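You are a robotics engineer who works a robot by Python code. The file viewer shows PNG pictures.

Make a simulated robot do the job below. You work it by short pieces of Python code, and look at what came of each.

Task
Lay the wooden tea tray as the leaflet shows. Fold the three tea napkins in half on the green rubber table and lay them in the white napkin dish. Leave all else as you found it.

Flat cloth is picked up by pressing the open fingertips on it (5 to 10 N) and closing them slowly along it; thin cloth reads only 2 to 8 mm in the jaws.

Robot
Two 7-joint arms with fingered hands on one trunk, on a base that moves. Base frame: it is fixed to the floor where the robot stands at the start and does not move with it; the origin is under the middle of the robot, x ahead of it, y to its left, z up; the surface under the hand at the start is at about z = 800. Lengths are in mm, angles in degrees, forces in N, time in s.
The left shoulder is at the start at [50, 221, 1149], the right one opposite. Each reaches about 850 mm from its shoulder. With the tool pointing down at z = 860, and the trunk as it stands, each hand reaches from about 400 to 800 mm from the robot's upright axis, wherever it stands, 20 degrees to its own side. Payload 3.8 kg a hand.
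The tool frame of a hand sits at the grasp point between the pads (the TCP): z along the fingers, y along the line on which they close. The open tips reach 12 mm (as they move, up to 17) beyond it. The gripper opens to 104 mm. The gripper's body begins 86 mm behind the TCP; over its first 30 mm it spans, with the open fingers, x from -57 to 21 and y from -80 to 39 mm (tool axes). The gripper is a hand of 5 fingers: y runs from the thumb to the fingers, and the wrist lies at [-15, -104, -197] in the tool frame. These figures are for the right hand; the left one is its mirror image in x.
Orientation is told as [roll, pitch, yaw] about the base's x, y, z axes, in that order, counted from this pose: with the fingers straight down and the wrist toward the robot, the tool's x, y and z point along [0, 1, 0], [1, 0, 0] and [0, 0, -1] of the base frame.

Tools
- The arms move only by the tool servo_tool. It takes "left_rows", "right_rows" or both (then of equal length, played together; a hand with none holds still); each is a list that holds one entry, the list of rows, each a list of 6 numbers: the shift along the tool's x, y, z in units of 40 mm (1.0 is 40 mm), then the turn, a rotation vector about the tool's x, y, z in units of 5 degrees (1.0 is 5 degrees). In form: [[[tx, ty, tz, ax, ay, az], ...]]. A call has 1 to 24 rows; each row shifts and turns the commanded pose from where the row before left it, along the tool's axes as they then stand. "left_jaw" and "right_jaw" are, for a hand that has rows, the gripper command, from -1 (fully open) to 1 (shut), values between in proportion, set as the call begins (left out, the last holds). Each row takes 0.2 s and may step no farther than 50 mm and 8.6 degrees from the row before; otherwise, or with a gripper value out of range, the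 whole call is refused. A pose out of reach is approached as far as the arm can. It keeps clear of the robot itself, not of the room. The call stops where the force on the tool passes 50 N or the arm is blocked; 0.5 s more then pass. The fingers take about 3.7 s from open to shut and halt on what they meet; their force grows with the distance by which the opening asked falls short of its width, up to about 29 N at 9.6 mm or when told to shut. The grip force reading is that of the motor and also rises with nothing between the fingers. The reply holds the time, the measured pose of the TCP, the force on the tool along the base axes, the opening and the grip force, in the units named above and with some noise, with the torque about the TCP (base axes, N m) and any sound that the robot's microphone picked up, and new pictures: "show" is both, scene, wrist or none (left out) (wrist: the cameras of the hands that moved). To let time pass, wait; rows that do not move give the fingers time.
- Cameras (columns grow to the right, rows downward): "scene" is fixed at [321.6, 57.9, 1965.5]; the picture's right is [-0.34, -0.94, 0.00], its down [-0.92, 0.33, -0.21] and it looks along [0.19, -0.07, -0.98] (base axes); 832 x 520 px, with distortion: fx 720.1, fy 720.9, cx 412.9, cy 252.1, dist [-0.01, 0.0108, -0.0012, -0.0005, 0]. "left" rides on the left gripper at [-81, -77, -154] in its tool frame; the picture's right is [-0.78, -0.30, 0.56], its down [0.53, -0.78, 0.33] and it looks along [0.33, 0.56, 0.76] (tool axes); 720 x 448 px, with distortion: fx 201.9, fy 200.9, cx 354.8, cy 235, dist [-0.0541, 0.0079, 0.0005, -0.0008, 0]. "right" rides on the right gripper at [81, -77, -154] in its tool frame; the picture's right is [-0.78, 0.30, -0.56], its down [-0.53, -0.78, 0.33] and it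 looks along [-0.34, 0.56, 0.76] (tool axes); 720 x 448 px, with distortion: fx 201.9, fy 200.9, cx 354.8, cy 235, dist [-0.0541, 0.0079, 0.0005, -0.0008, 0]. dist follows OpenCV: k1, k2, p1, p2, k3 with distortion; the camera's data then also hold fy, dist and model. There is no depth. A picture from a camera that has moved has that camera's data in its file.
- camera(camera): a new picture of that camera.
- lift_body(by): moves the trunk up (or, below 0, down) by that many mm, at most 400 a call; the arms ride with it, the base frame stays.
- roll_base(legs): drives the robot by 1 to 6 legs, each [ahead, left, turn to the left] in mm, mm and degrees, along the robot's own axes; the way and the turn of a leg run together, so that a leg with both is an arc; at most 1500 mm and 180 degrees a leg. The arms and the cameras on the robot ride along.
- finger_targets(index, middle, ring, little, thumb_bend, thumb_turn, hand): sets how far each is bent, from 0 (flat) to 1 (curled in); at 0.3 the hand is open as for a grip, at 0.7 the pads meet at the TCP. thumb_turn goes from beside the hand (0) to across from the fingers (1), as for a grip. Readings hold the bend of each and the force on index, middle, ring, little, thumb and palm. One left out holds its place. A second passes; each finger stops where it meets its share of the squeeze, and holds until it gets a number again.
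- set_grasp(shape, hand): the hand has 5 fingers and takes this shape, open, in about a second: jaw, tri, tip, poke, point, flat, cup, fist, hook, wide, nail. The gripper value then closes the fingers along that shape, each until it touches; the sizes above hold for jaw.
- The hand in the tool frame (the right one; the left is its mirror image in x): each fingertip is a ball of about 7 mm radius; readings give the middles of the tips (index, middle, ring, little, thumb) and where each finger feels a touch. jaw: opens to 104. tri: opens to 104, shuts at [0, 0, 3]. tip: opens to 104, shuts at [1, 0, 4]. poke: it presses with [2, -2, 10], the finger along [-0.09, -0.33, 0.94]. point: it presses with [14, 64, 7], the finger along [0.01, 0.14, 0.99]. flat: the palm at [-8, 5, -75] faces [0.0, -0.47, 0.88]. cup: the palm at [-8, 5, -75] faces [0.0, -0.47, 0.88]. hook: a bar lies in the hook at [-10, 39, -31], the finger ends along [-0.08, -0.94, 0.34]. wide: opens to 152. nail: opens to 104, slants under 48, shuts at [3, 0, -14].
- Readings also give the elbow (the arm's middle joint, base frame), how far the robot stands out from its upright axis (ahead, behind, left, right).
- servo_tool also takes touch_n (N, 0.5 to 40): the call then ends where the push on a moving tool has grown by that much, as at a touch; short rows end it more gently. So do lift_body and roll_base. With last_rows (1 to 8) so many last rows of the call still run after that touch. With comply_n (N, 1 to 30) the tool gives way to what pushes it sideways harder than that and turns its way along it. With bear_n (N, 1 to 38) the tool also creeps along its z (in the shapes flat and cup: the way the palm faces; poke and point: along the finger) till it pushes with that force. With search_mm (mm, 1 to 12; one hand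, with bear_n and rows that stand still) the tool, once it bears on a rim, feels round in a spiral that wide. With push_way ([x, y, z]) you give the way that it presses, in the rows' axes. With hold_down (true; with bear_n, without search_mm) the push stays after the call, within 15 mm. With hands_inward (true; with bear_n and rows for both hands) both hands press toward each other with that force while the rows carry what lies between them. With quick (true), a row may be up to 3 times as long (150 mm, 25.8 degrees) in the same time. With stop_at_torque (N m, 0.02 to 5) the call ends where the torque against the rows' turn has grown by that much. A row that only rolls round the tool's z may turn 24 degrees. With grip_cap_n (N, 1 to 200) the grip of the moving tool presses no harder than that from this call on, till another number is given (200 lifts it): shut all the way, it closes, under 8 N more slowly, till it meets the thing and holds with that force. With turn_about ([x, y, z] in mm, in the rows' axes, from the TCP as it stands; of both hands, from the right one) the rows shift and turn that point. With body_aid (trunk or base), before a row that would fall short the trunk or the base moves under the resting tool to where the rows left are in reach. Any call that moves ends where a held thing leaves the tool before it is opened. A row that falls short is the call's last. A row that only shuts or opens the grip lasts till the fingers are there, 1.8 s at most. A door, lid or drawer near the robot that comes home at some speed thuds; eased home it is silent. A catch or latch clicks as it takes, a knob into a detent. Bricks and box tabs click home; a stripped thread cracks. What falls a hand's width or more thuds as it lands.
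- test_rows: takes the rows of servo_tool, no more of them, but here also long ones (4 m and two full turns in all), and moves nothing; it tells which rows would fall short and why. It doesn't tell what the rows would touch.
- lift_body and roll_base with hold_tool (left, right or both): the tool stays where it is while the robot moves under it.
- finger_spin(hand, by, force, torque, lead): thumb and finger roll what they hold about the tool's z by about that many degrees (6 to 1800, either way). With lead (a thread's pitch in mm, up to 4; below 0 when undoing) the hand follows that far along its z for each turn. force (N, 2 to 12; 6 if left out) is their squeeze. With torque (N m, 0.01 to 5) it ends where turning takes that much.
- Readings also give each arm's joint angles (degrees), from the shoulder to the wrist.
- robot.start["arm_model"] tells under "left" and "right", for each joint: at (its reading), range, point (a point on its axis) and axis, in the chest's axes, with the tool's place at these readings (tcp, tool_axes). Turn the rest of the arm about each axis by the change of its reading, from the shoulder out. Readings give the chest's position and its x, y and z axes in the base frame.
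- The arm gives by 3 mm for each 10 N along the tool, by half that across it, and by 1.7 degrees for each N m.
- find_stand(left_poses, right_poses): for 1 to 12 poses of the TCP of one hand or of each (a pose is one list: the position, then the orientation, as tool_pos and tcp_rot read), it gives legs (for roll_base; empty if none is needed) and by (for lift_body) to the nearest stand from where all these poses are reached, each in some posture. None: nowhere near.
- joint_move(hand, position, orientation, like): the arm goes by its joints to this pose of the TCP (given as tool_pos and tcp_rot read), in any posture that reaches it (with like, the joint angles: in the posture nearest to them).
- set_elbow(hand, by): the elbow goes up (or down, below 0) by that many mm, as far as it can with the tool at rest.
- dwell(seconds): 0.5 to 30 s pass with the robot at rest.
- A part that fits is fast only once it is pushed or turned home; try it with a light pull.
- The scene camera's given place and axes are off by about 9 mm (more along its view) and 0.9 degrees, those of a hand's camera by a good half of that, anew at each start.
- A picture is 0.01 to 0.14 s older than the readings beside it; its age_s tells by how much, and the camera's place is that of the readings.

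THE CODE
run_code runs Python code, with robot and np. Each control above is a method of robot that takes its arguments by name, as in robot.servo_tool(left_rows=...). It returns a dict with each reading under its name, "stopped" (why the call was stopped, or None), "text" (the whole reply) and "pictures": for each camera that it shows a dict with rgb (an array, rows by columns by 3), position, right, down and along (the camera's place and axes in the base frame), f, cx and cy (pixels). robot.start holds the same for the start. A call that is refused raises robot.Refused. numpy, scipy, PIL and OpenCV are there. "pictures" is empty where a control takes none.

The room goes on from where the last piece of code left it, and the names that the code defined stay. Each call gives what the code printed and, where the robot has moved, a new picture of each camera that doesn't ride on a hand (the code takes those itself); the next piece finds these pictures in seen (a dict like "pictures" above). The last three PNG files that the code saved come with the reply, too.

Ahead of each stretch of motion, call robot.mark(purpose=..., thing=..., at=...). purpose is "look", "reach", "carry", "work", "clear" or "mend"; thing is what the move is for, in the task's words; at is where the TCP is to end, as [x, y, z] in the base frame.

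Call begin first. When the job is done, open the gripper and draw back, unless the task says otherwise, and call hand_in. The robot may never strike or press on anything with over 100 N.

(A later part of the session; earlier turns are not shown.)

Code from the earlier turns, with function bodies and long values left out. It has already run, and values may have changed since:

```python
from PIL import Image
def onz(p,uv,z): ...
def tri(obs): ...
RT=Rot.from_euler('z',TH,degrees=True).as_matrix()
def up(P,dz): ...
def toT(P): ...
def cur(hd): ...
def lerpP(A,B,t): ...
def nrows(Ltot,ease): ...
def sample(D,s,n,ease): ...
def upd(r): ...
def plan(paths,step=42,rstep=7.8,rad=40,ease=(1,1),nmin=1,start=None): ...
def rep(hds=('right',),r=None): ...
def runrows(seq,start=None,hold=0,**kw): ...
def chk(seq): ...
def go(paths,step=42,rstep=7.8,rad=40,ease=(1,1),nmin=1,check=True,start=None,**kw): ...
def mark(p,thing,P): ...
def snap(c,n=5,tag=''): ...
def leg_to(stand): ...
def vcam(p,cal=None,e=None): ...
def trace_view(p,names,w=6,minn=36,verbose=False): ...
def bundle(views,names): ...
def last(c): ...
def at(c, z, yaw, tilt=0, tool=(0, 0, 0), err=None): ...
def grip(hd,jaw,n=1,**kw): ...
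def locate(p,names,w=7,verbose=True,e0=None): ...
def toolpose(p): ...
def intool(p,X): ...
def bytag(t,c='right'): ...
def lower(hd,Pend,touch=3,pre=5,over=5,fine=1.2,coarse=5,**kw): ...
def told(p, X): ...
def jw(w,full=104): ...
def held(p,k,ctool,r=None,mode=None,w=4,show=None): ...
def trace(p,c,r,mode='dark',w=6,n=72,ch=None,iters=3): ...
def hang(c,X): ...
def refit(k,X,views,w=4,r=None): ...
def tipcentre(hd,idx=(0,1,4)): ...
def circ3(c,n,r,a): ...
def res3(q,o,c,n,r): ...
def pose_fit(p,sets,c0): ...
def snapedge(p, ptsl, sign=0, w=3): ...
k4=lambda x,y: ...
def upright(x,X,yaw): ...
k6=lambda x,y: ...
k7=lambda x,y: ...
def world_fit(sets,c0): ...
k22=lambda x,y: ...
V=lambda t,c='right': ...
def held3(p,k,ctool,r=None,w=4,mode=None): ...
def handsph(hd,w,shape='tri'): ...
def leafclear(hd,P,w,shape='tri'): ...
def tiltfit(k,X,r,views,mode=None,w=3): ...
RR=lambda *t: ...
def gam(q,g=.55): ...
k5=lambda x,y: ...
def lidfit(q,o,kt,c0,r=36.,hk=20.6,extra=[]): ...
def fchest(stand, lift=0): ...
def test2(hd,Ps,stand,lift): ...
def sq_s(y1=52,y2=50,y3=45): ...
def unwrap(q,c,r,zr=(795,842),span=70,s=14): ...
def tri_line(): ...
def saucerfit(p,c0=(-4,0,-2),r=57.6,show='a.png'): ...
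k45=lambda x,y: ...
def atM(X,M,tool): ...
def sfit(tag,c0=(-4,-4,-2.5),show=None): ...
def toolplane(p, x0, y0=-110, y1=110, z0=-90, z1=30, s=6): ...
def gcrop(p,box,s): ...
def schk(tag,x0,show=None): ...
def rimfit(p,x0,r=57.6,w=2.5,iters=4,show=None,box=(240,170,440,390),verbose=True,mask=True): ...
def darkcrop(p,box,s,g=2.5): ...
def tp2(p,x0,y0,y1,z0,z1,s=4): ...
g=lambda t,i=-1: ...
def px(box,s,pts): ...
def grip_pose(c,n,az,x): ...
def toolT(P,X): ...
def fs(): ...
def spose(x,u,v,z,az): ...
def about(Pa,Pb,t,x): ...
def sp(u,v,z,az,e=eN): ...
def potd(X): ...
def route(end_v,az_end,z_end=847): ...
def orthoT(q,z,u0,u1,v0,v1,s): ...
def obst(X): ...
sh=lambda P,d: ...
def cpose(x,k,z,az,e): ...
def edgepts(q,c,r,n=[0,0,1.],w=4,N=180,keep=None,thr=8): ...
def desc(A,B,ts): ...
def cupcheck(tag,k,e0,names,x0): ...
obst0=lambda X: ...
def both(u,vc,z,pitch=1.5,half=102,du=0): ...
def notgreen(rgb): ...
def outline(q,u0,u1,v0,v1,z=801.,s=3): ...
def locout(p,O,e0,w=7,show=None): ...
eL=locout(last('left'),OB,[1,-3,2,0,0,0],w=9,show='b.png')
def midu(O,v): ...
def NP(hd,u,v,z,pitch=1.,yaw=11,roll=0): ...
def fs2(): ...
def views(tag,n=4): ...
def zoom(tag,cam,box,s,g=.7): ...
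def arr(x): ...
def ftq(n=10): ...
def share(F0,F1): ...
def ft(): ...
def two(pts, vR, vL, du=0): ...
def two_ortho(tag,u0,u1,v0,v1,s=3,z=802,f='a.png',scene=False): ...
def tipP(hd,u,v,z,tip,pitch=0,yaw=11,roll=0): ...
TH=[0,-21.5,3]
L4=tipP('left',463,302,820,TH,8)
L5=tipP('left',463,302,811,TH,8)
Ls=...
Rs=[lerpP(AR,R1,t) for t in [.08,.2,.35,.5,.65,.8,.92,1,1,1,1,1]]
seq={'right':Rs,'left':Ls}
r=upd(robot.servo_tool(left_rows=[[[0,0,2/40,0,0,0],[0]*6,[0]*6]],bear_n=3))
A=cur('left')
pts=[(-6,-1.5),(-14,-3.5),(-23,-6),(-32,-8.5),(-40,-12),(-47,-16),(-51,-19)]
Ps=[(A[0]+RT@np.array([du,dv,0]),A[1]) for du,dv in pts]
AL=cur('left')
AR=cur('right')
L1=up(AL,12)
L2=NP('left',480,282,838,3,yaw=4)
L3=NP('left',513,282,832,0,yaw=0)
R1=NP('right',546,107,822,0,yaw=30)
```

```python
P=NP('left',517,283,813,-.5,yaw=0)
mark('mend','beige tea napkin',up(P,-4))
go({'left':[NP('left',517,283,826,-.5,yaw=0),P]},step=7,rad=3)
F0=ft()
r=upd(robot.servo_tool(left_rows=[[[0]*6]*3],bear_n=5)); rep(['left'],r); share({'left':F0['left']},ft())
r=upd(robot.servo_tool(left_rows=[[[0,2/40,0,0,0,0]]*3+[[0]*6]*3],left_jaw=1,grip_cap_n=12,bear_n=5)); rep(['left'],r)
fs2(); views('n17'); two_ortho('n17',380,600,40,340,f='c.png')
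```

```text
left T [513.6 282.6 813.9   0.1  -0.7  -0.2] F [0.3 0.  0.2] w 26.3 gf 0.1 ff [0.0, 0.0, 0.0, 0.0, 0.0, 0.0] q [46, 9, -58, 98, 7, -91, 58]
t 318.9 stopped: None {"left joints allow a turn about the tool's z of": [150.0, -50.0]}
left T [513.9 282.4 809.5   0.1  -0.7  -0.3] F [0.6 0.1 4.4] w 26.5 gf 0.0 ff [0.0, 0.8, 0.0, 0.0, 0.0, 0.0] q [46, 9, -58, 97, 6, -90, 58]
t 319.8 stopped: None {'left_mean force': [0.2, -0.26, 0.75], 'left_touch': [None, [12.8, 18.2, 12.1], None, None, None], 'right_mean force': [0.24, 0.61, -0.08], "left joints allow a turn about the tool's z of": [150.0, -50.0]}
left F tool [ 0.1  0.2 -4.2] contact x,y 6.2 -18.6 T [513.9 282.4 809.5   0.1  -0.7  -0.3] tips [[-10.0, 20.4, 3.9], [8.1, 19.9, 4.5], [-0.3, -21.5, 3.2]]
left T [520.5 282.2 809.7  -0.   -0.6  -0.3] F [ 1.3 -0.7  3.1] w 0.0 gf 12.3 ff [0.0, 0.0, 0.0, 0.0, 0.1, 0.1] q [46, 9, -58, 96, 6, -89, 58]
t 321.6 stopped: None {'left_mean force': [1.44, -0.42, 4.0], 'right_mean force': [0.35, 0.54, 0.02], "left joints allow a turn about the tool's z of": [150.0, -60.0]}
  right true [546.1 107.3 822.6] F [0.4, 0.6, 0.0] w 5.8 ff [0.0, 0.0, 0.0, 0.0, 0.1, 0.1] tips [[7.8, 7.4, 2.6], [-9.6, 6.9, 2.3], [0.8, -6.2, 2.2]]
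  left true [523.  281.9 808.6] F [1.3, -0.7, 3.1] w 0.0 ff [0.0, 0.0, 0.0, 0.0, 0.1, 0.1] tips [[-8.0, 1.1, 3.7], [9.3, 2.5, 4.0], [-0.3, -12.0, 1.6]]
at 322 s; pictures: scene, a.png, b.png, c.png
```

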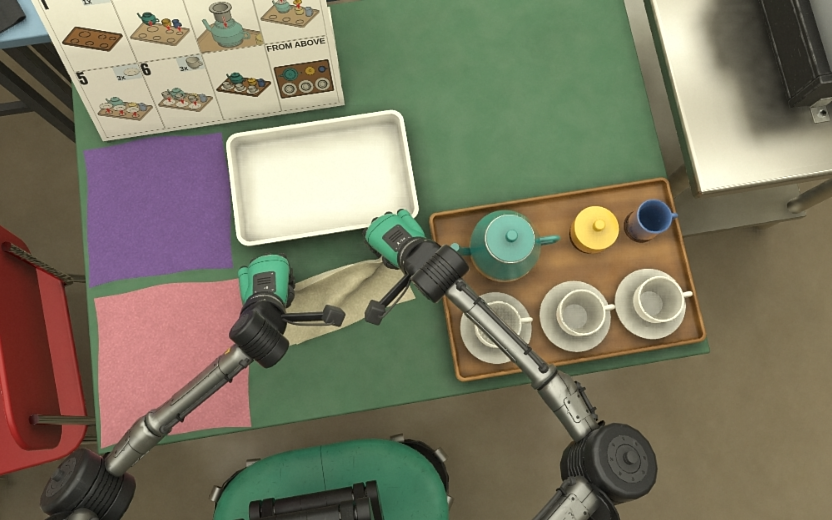

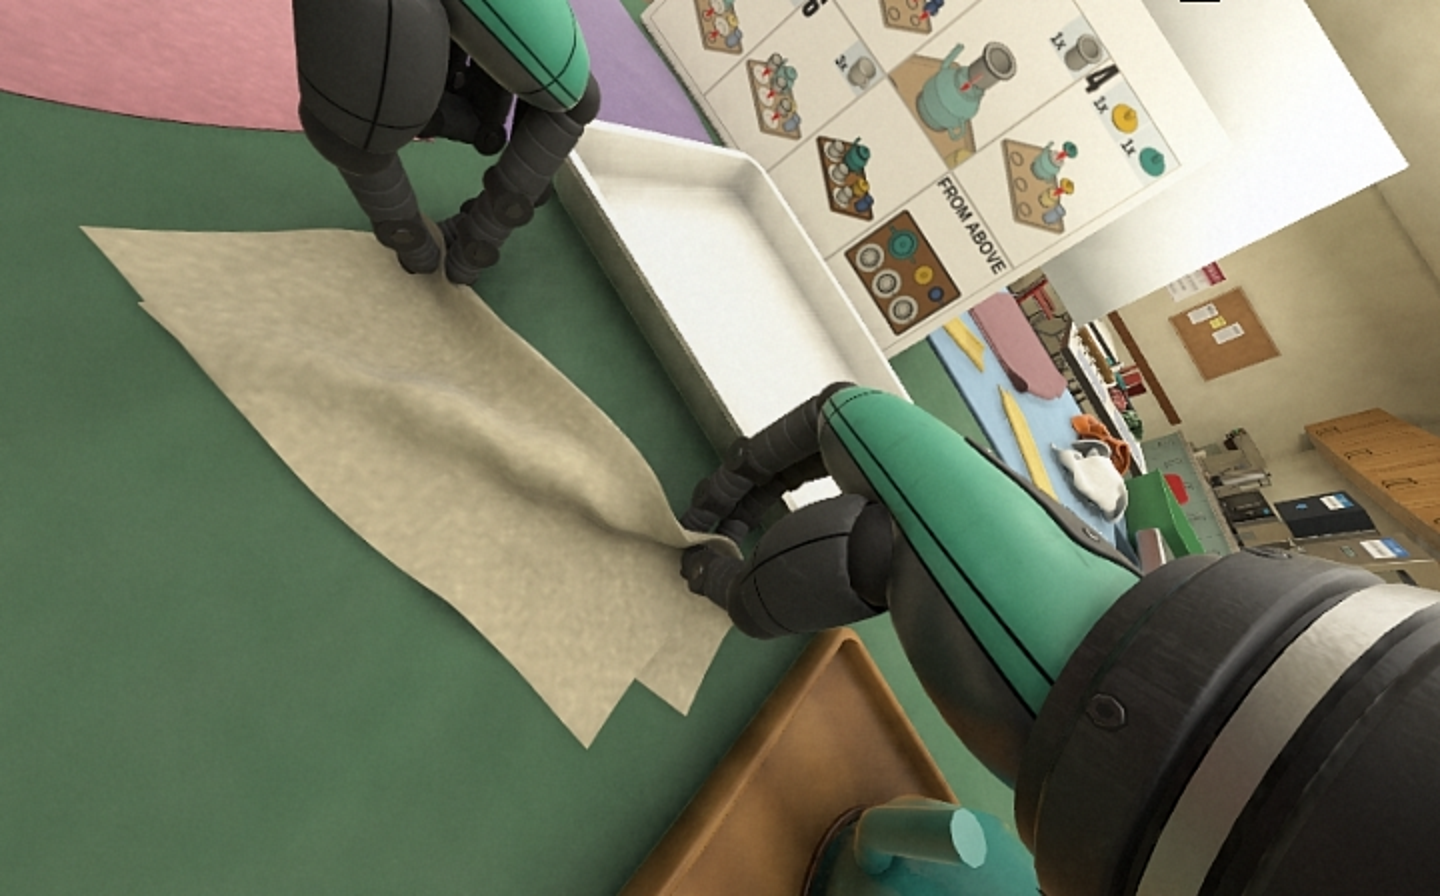

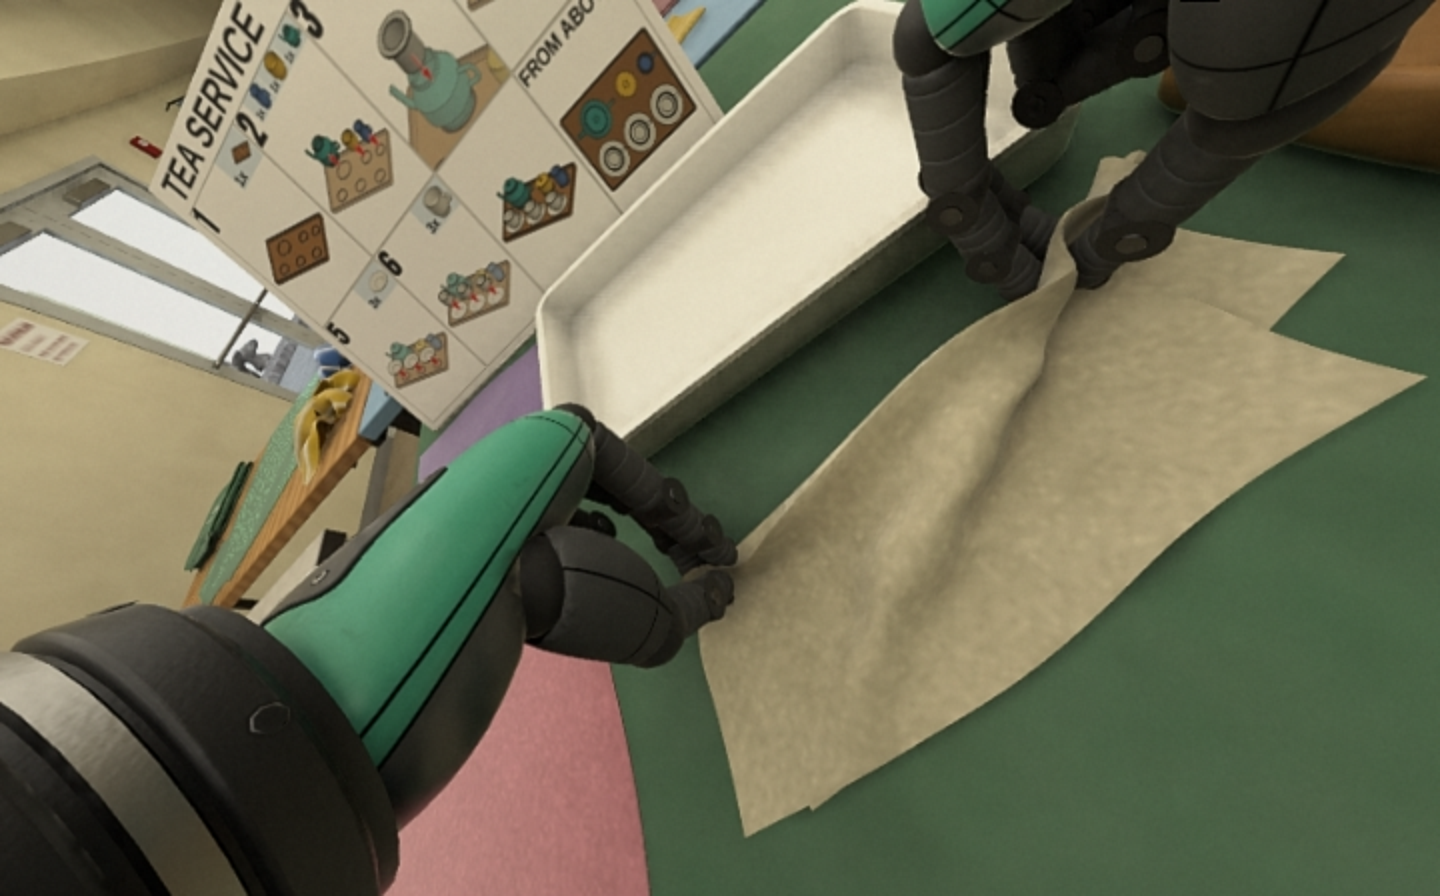

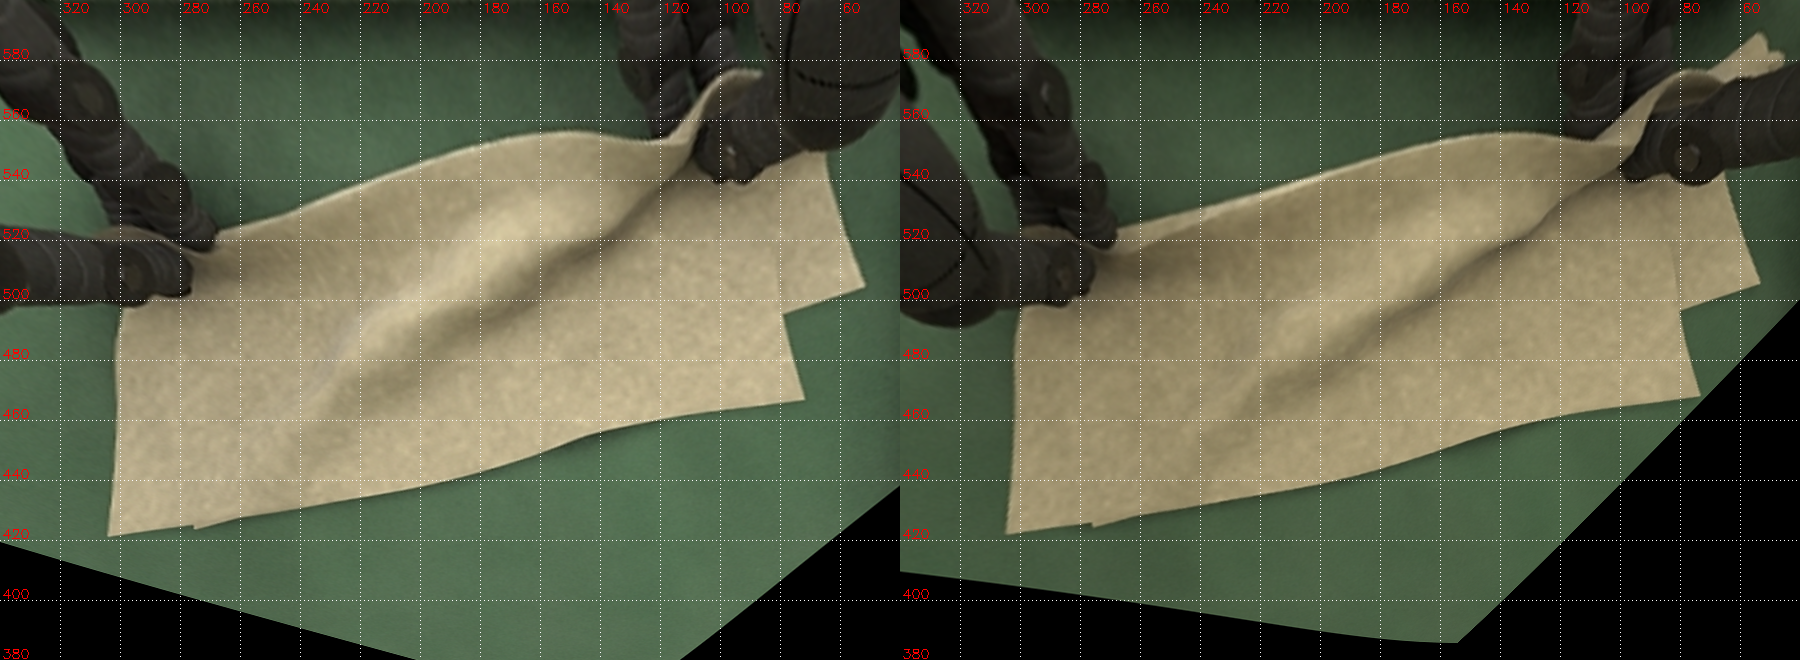

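```python
def two2(pts,vR,vL,yR=11,yL=11,du=0):
    return {'right':[NP('right',u-du,vR,z,p,yaw=yR) for u,z,p in pts],'left':[NP('left',u+du,vL,z,p,yaw=yL) for u,z,p in pts]}
W=two2([(545,925,2),(552,928,2),(550,906,2),(518,889,3),(475,853,6),(442,825,9),(432,818,10)],112,290,21,9)
W['right'].insert(0,NP('right',546,108,862,0,yaw=27)); W['left'].insert(0,NP('left',527,285,856,0,yaw=3))
mark('mend','beige tea napkin',W['right'][-1])
seq=plan(W,step=18,rad=14); print(len(seq['right']),chk(seq))
go(W,step=18,rad=14)
fs2(); views('n18'); two_ortho('n18',380,600,40,340,f='c.png')
```

```text
19 every row is in reach
right T [434.8 110.6 820.9  21.2  10.    0.3] F [0.9 0.7 1.1] w 5.8 gf 11.9 ff [0.0, 0.0, 0.1, 0.0, 0.0, 0.1] q [21, 83, -43, 133, 28, -36, 52]
left T [428.7 290.5 817.8  -9.2   9.8   0.1] F [ 0.1 -0.2  0. ] w 0.0 gf 12.4 ff [0.0, 0.0, 0.0, 0.1, 0.0, 0.0] q [42, 23, -70, 120, -3, -89, 65]
t 326.0 stopped: None {"left joints allow a turn about the tool's z of": [250.0, -60.0], "right joints allow a turn about the tool's z of": [90.0, -10.0]}
  right true [432.1 112.8 818.4] F [0.9, 0.7, 1.1] w 5.8 ff [0.0, 0.0, 0.1, 0.0, 0.0, 0.1] tips [[7.8, 7.4, 2.6], [-9.6, 6.9, 2.3], [0.6, -8.3, 2.3]]
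  left true [431.2 290.2 816.7] F [0.1, -0.2, 0.0] w 0.0 ff [0.0, 0.0, 0.0, 0.1, 0.0, 0.0] tips [[-9.1, 1.2, 4.3], [9.0, 0.8, 3.2], [-1.2, -11.1, 3.2]]
at 326 s; pictures: scene, a.png, b.png, c.png
```

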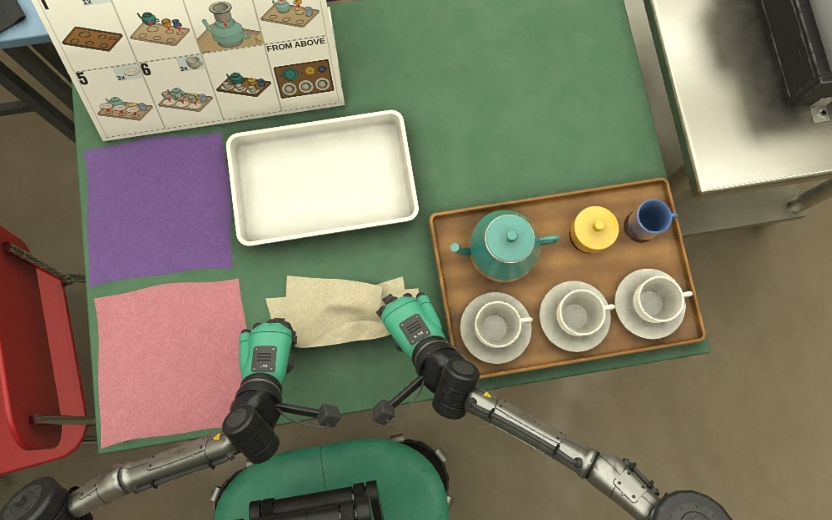

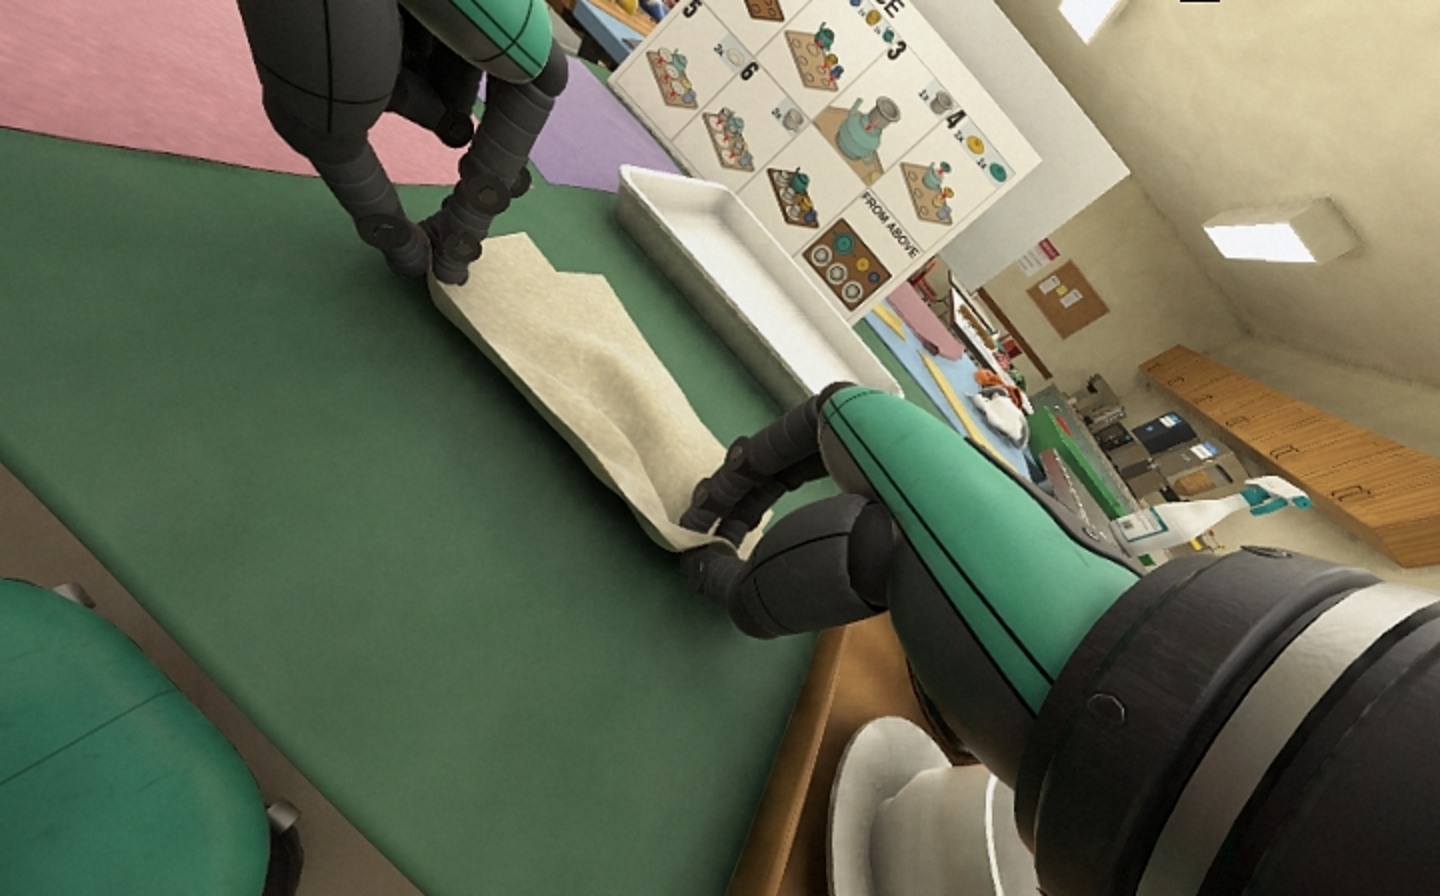

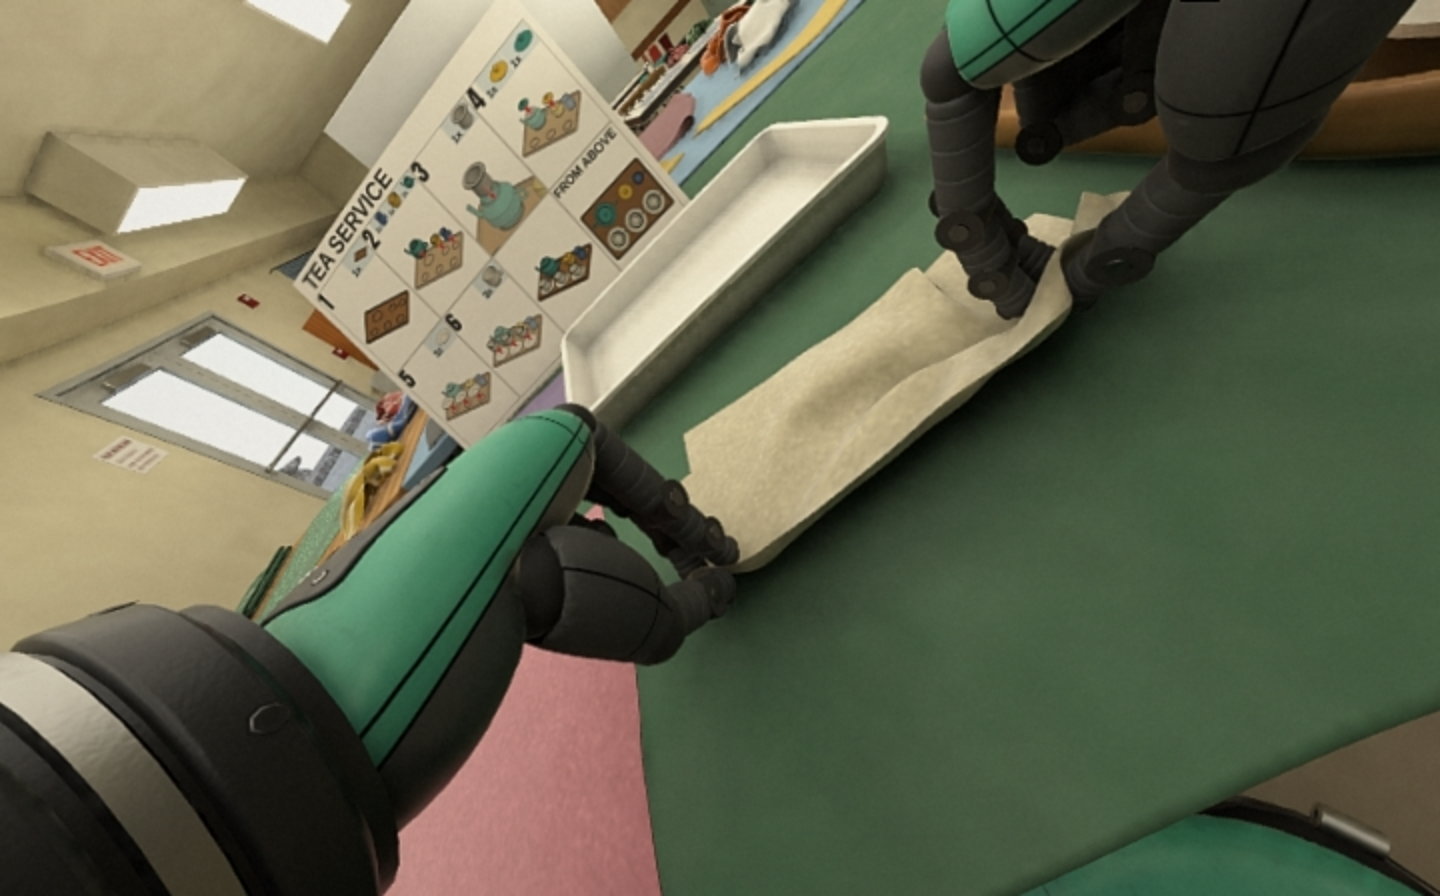

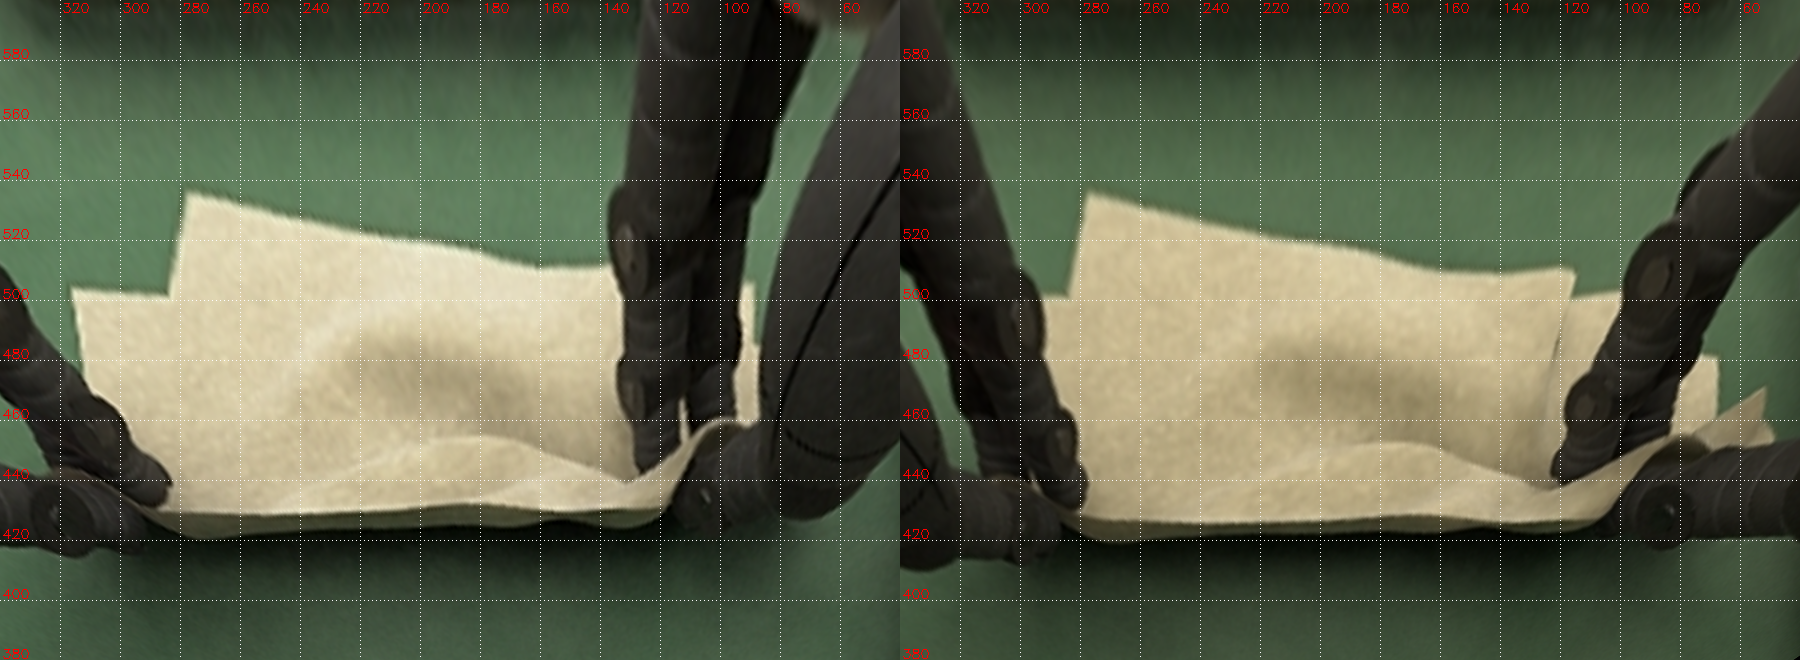

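```python
qs=vcam(bytag('n18','scene'))
Image.fromarray(orthoT(qs,803,380,580,40,340,5)).save('a.png')
a=zoom('n18','left',(420,80,600,200),9); Image.fromarray(a).save('b.png')
a=zoom('n18','right',(190,90,410,300),5); Image.fromarray(a).save('c.png')
```

```text
at 326 s; pictures: a.png, b.png, c.png
```

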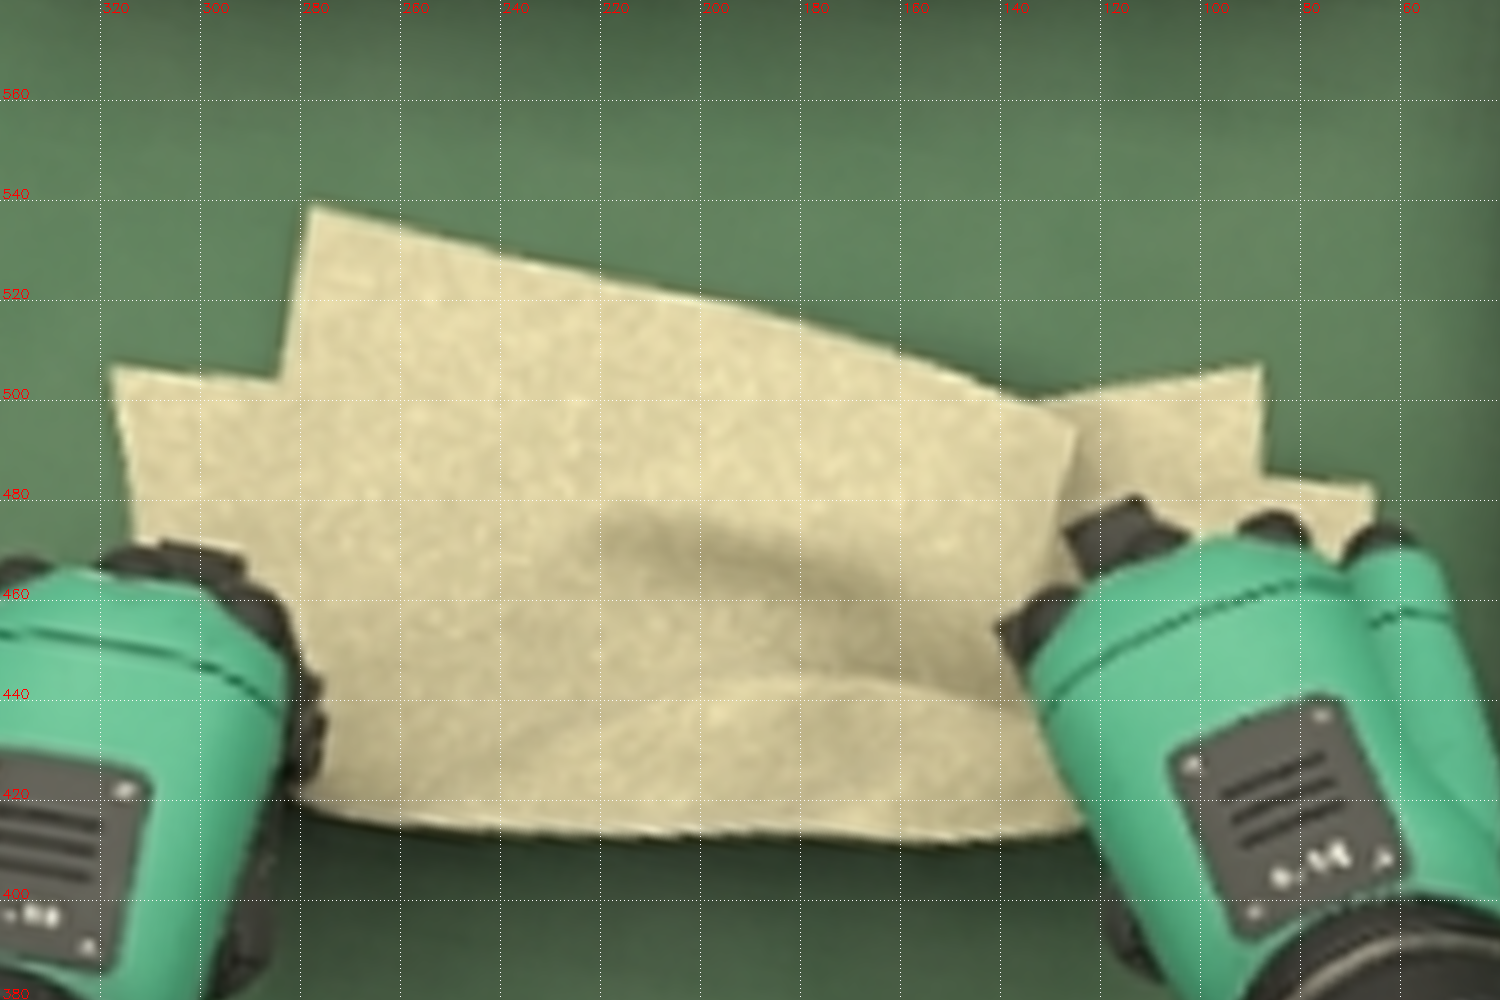

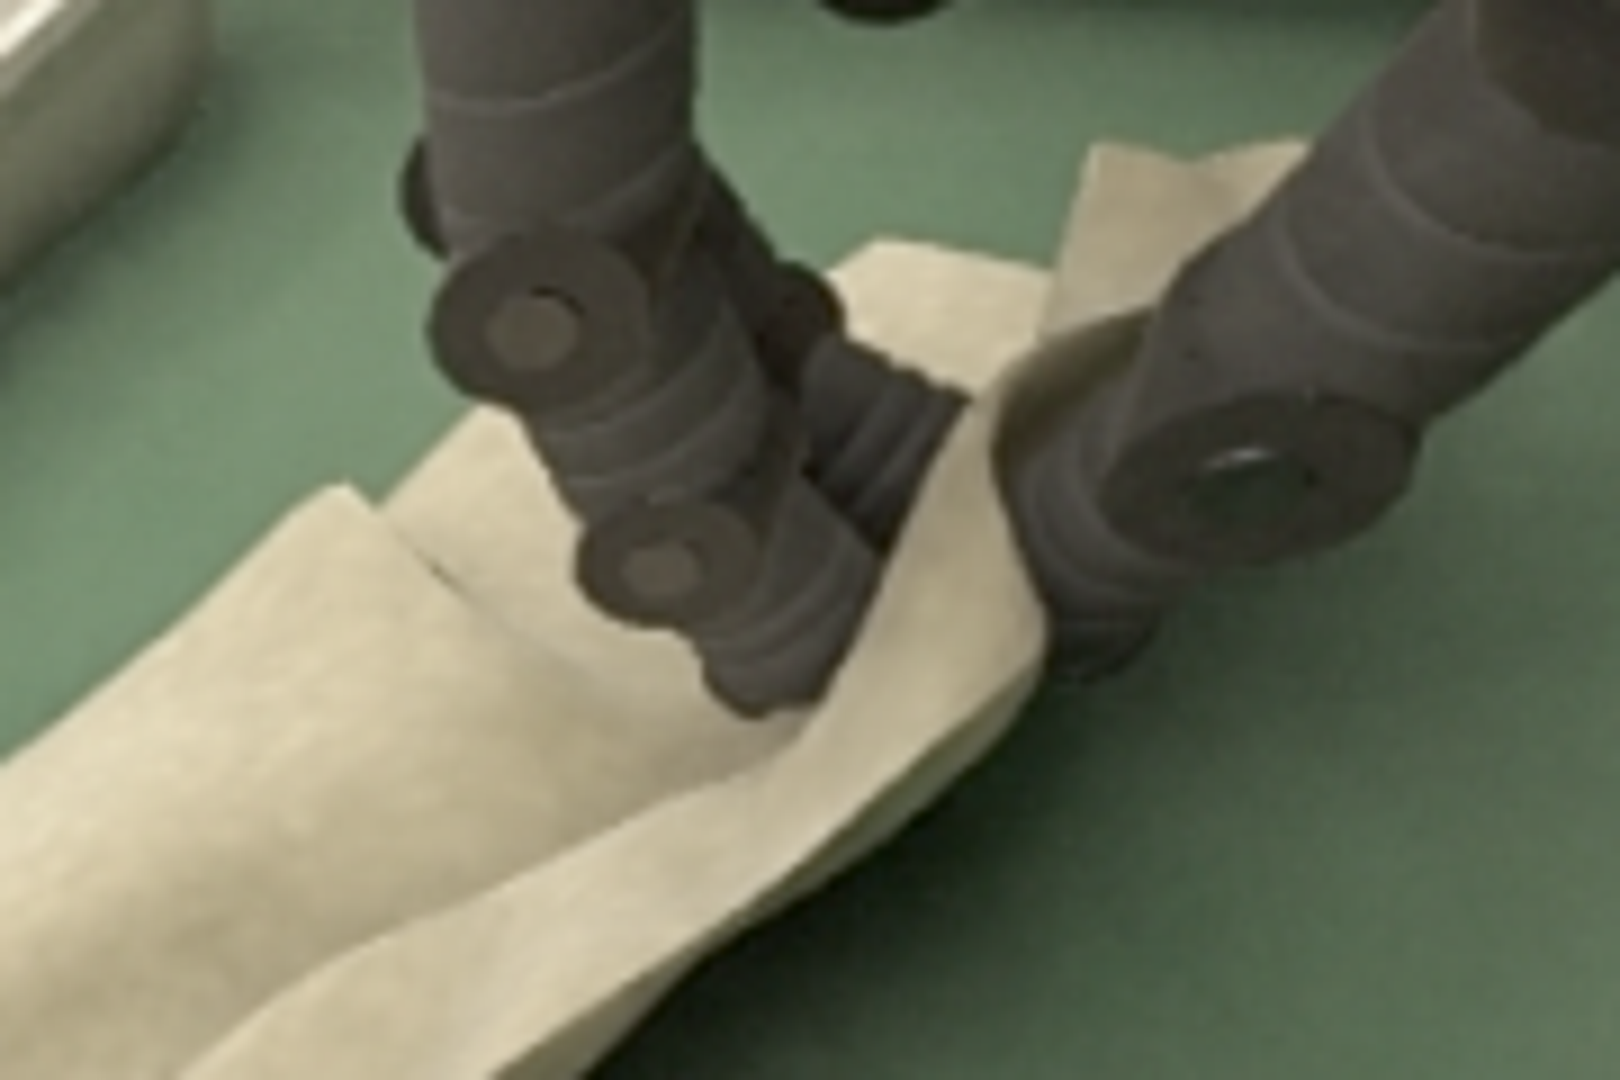

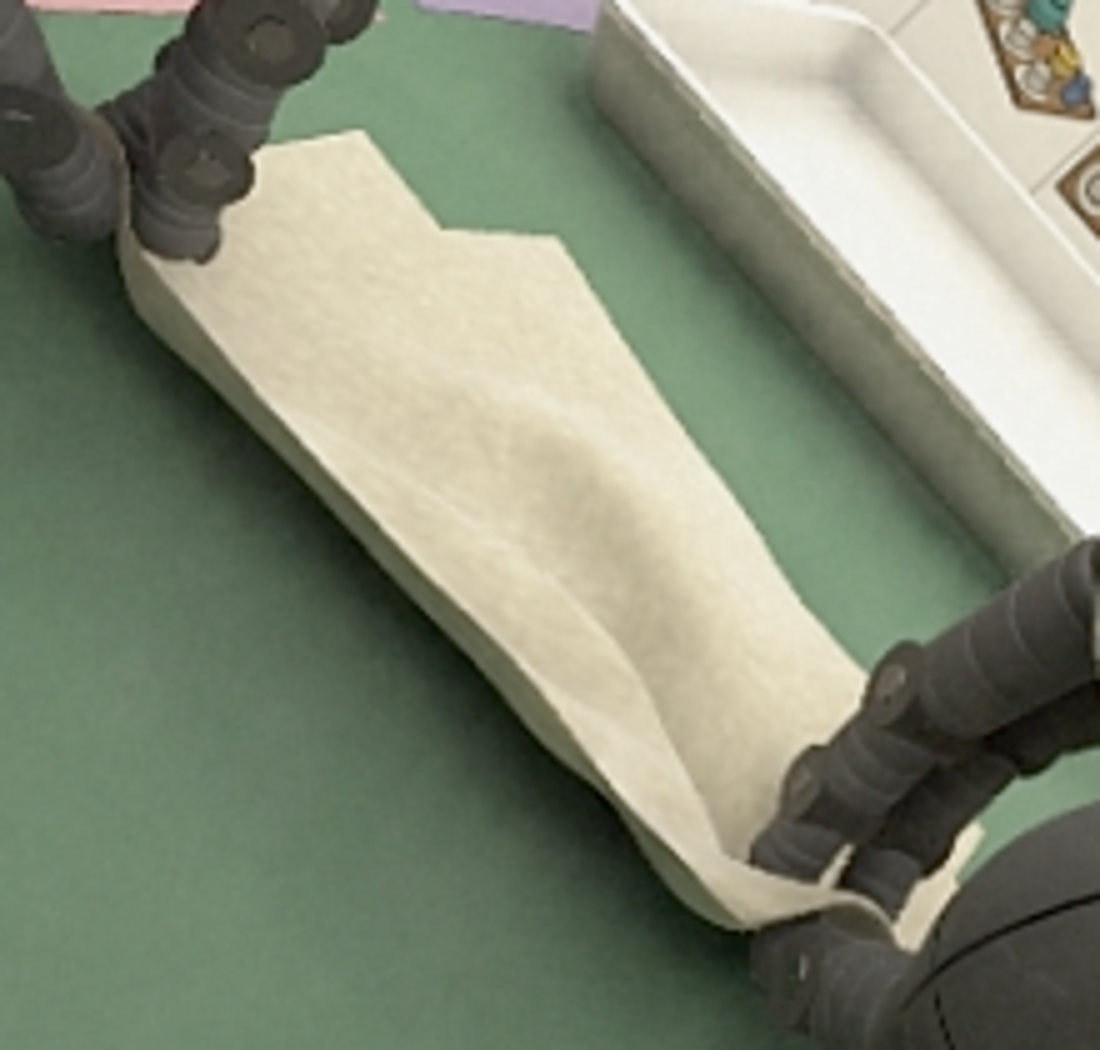

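```python
qs=vcam(bytag('n18','scene')); ql=vcam(bytag('n7','left'),None,eL)
X,res=tri([(qs,(454.5,247.5)),(ql,(1084/2-.25,148/2-.25))]); print('spout tip',RT.T@X,res)
for z in (805,822): print(RT.T@onz(qs,(431,215),z),RT.T@onz(qs,(456,376),z))
```

```text
spout tip [523.4   2.3 888.6] [array([-0.1, -0.2]), array([ 0.4, -0.1])]
[601.9  23.3 805. ] [330.2  28.1 805. ]
[597.6  24.5 822. ] [329.7  29.3 822. ]
at 326 s; pictures: none, as the robot has not moved
```

```python
AR=cur('right')
R1=NP('right',431,112.5,820,10,yaw=21); R2=NP('right',428,110,836,10,yaw=20); R3=NP('right',440,104,858,9,yaw=17,roll=-3); R4=tipP('right',466,80,845,TH,8,yaw=12,roll=-10)
Rs=[lerpP(AR,R1,.2),lerpP(AR,R1,.4),lerpP(AR,R1,.7),R1,lerpP(R1,R2,.4),R2,lerpP(R2,R3,.5),R3,lerpP(R3,R4,.35),lerpP(R3,R4,.7),lerpP(R3,R4,.92),R4]
seq={'right':Rs}; print(chk(seq))
mark('mend','beige tea napkin',up(R4,-38))
runrows(seq,right_jaw=jw(32))
fs2(); views('n19'); Image.fromarray(orthoT(vcam(bytag('n19','scene')),803,360,580,30,340,4)).save('c.png')
```

```text
every row is in reach
right T [489.2  81.9 853.2  11.5   8.1 -10.1] F [0.4 0.4 0. ] w 30.6 gf 0.1 ff [0.0, 0.0, 0.0, 0.0, 0.1, 0.0] q [33, 71, -43, 130, 27, -61, 47]
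t 328.8 stopped: None {"right joints allow a turn about the tool's z of": [70.0, -220.0]}
  right true [486.5  84.1 850.7] F [0.4, 0.4, 0.0] w 30.6 ff [0.0, 0.0, 0.0, 0.0, 0.1, 0.0] tips [[7.0, 23.5, 4.0], [-9.8, 22.9, 4.2], [-0.2, -23.7, 3.5]]
  left true [431.4 289.8 816.2] F [0.1, -0.1, 0.4] w 0.0 ff [0.1, 0.0, 0.0, 0.1, 0.0, 0.1] tips [[-9.1, 1.2, 4.3], [9.0, 0.8, 3.2], [-1.2, -11.1, 3.2]]
at 329 s; pictures: scene, a.png, b.png, c.png
```

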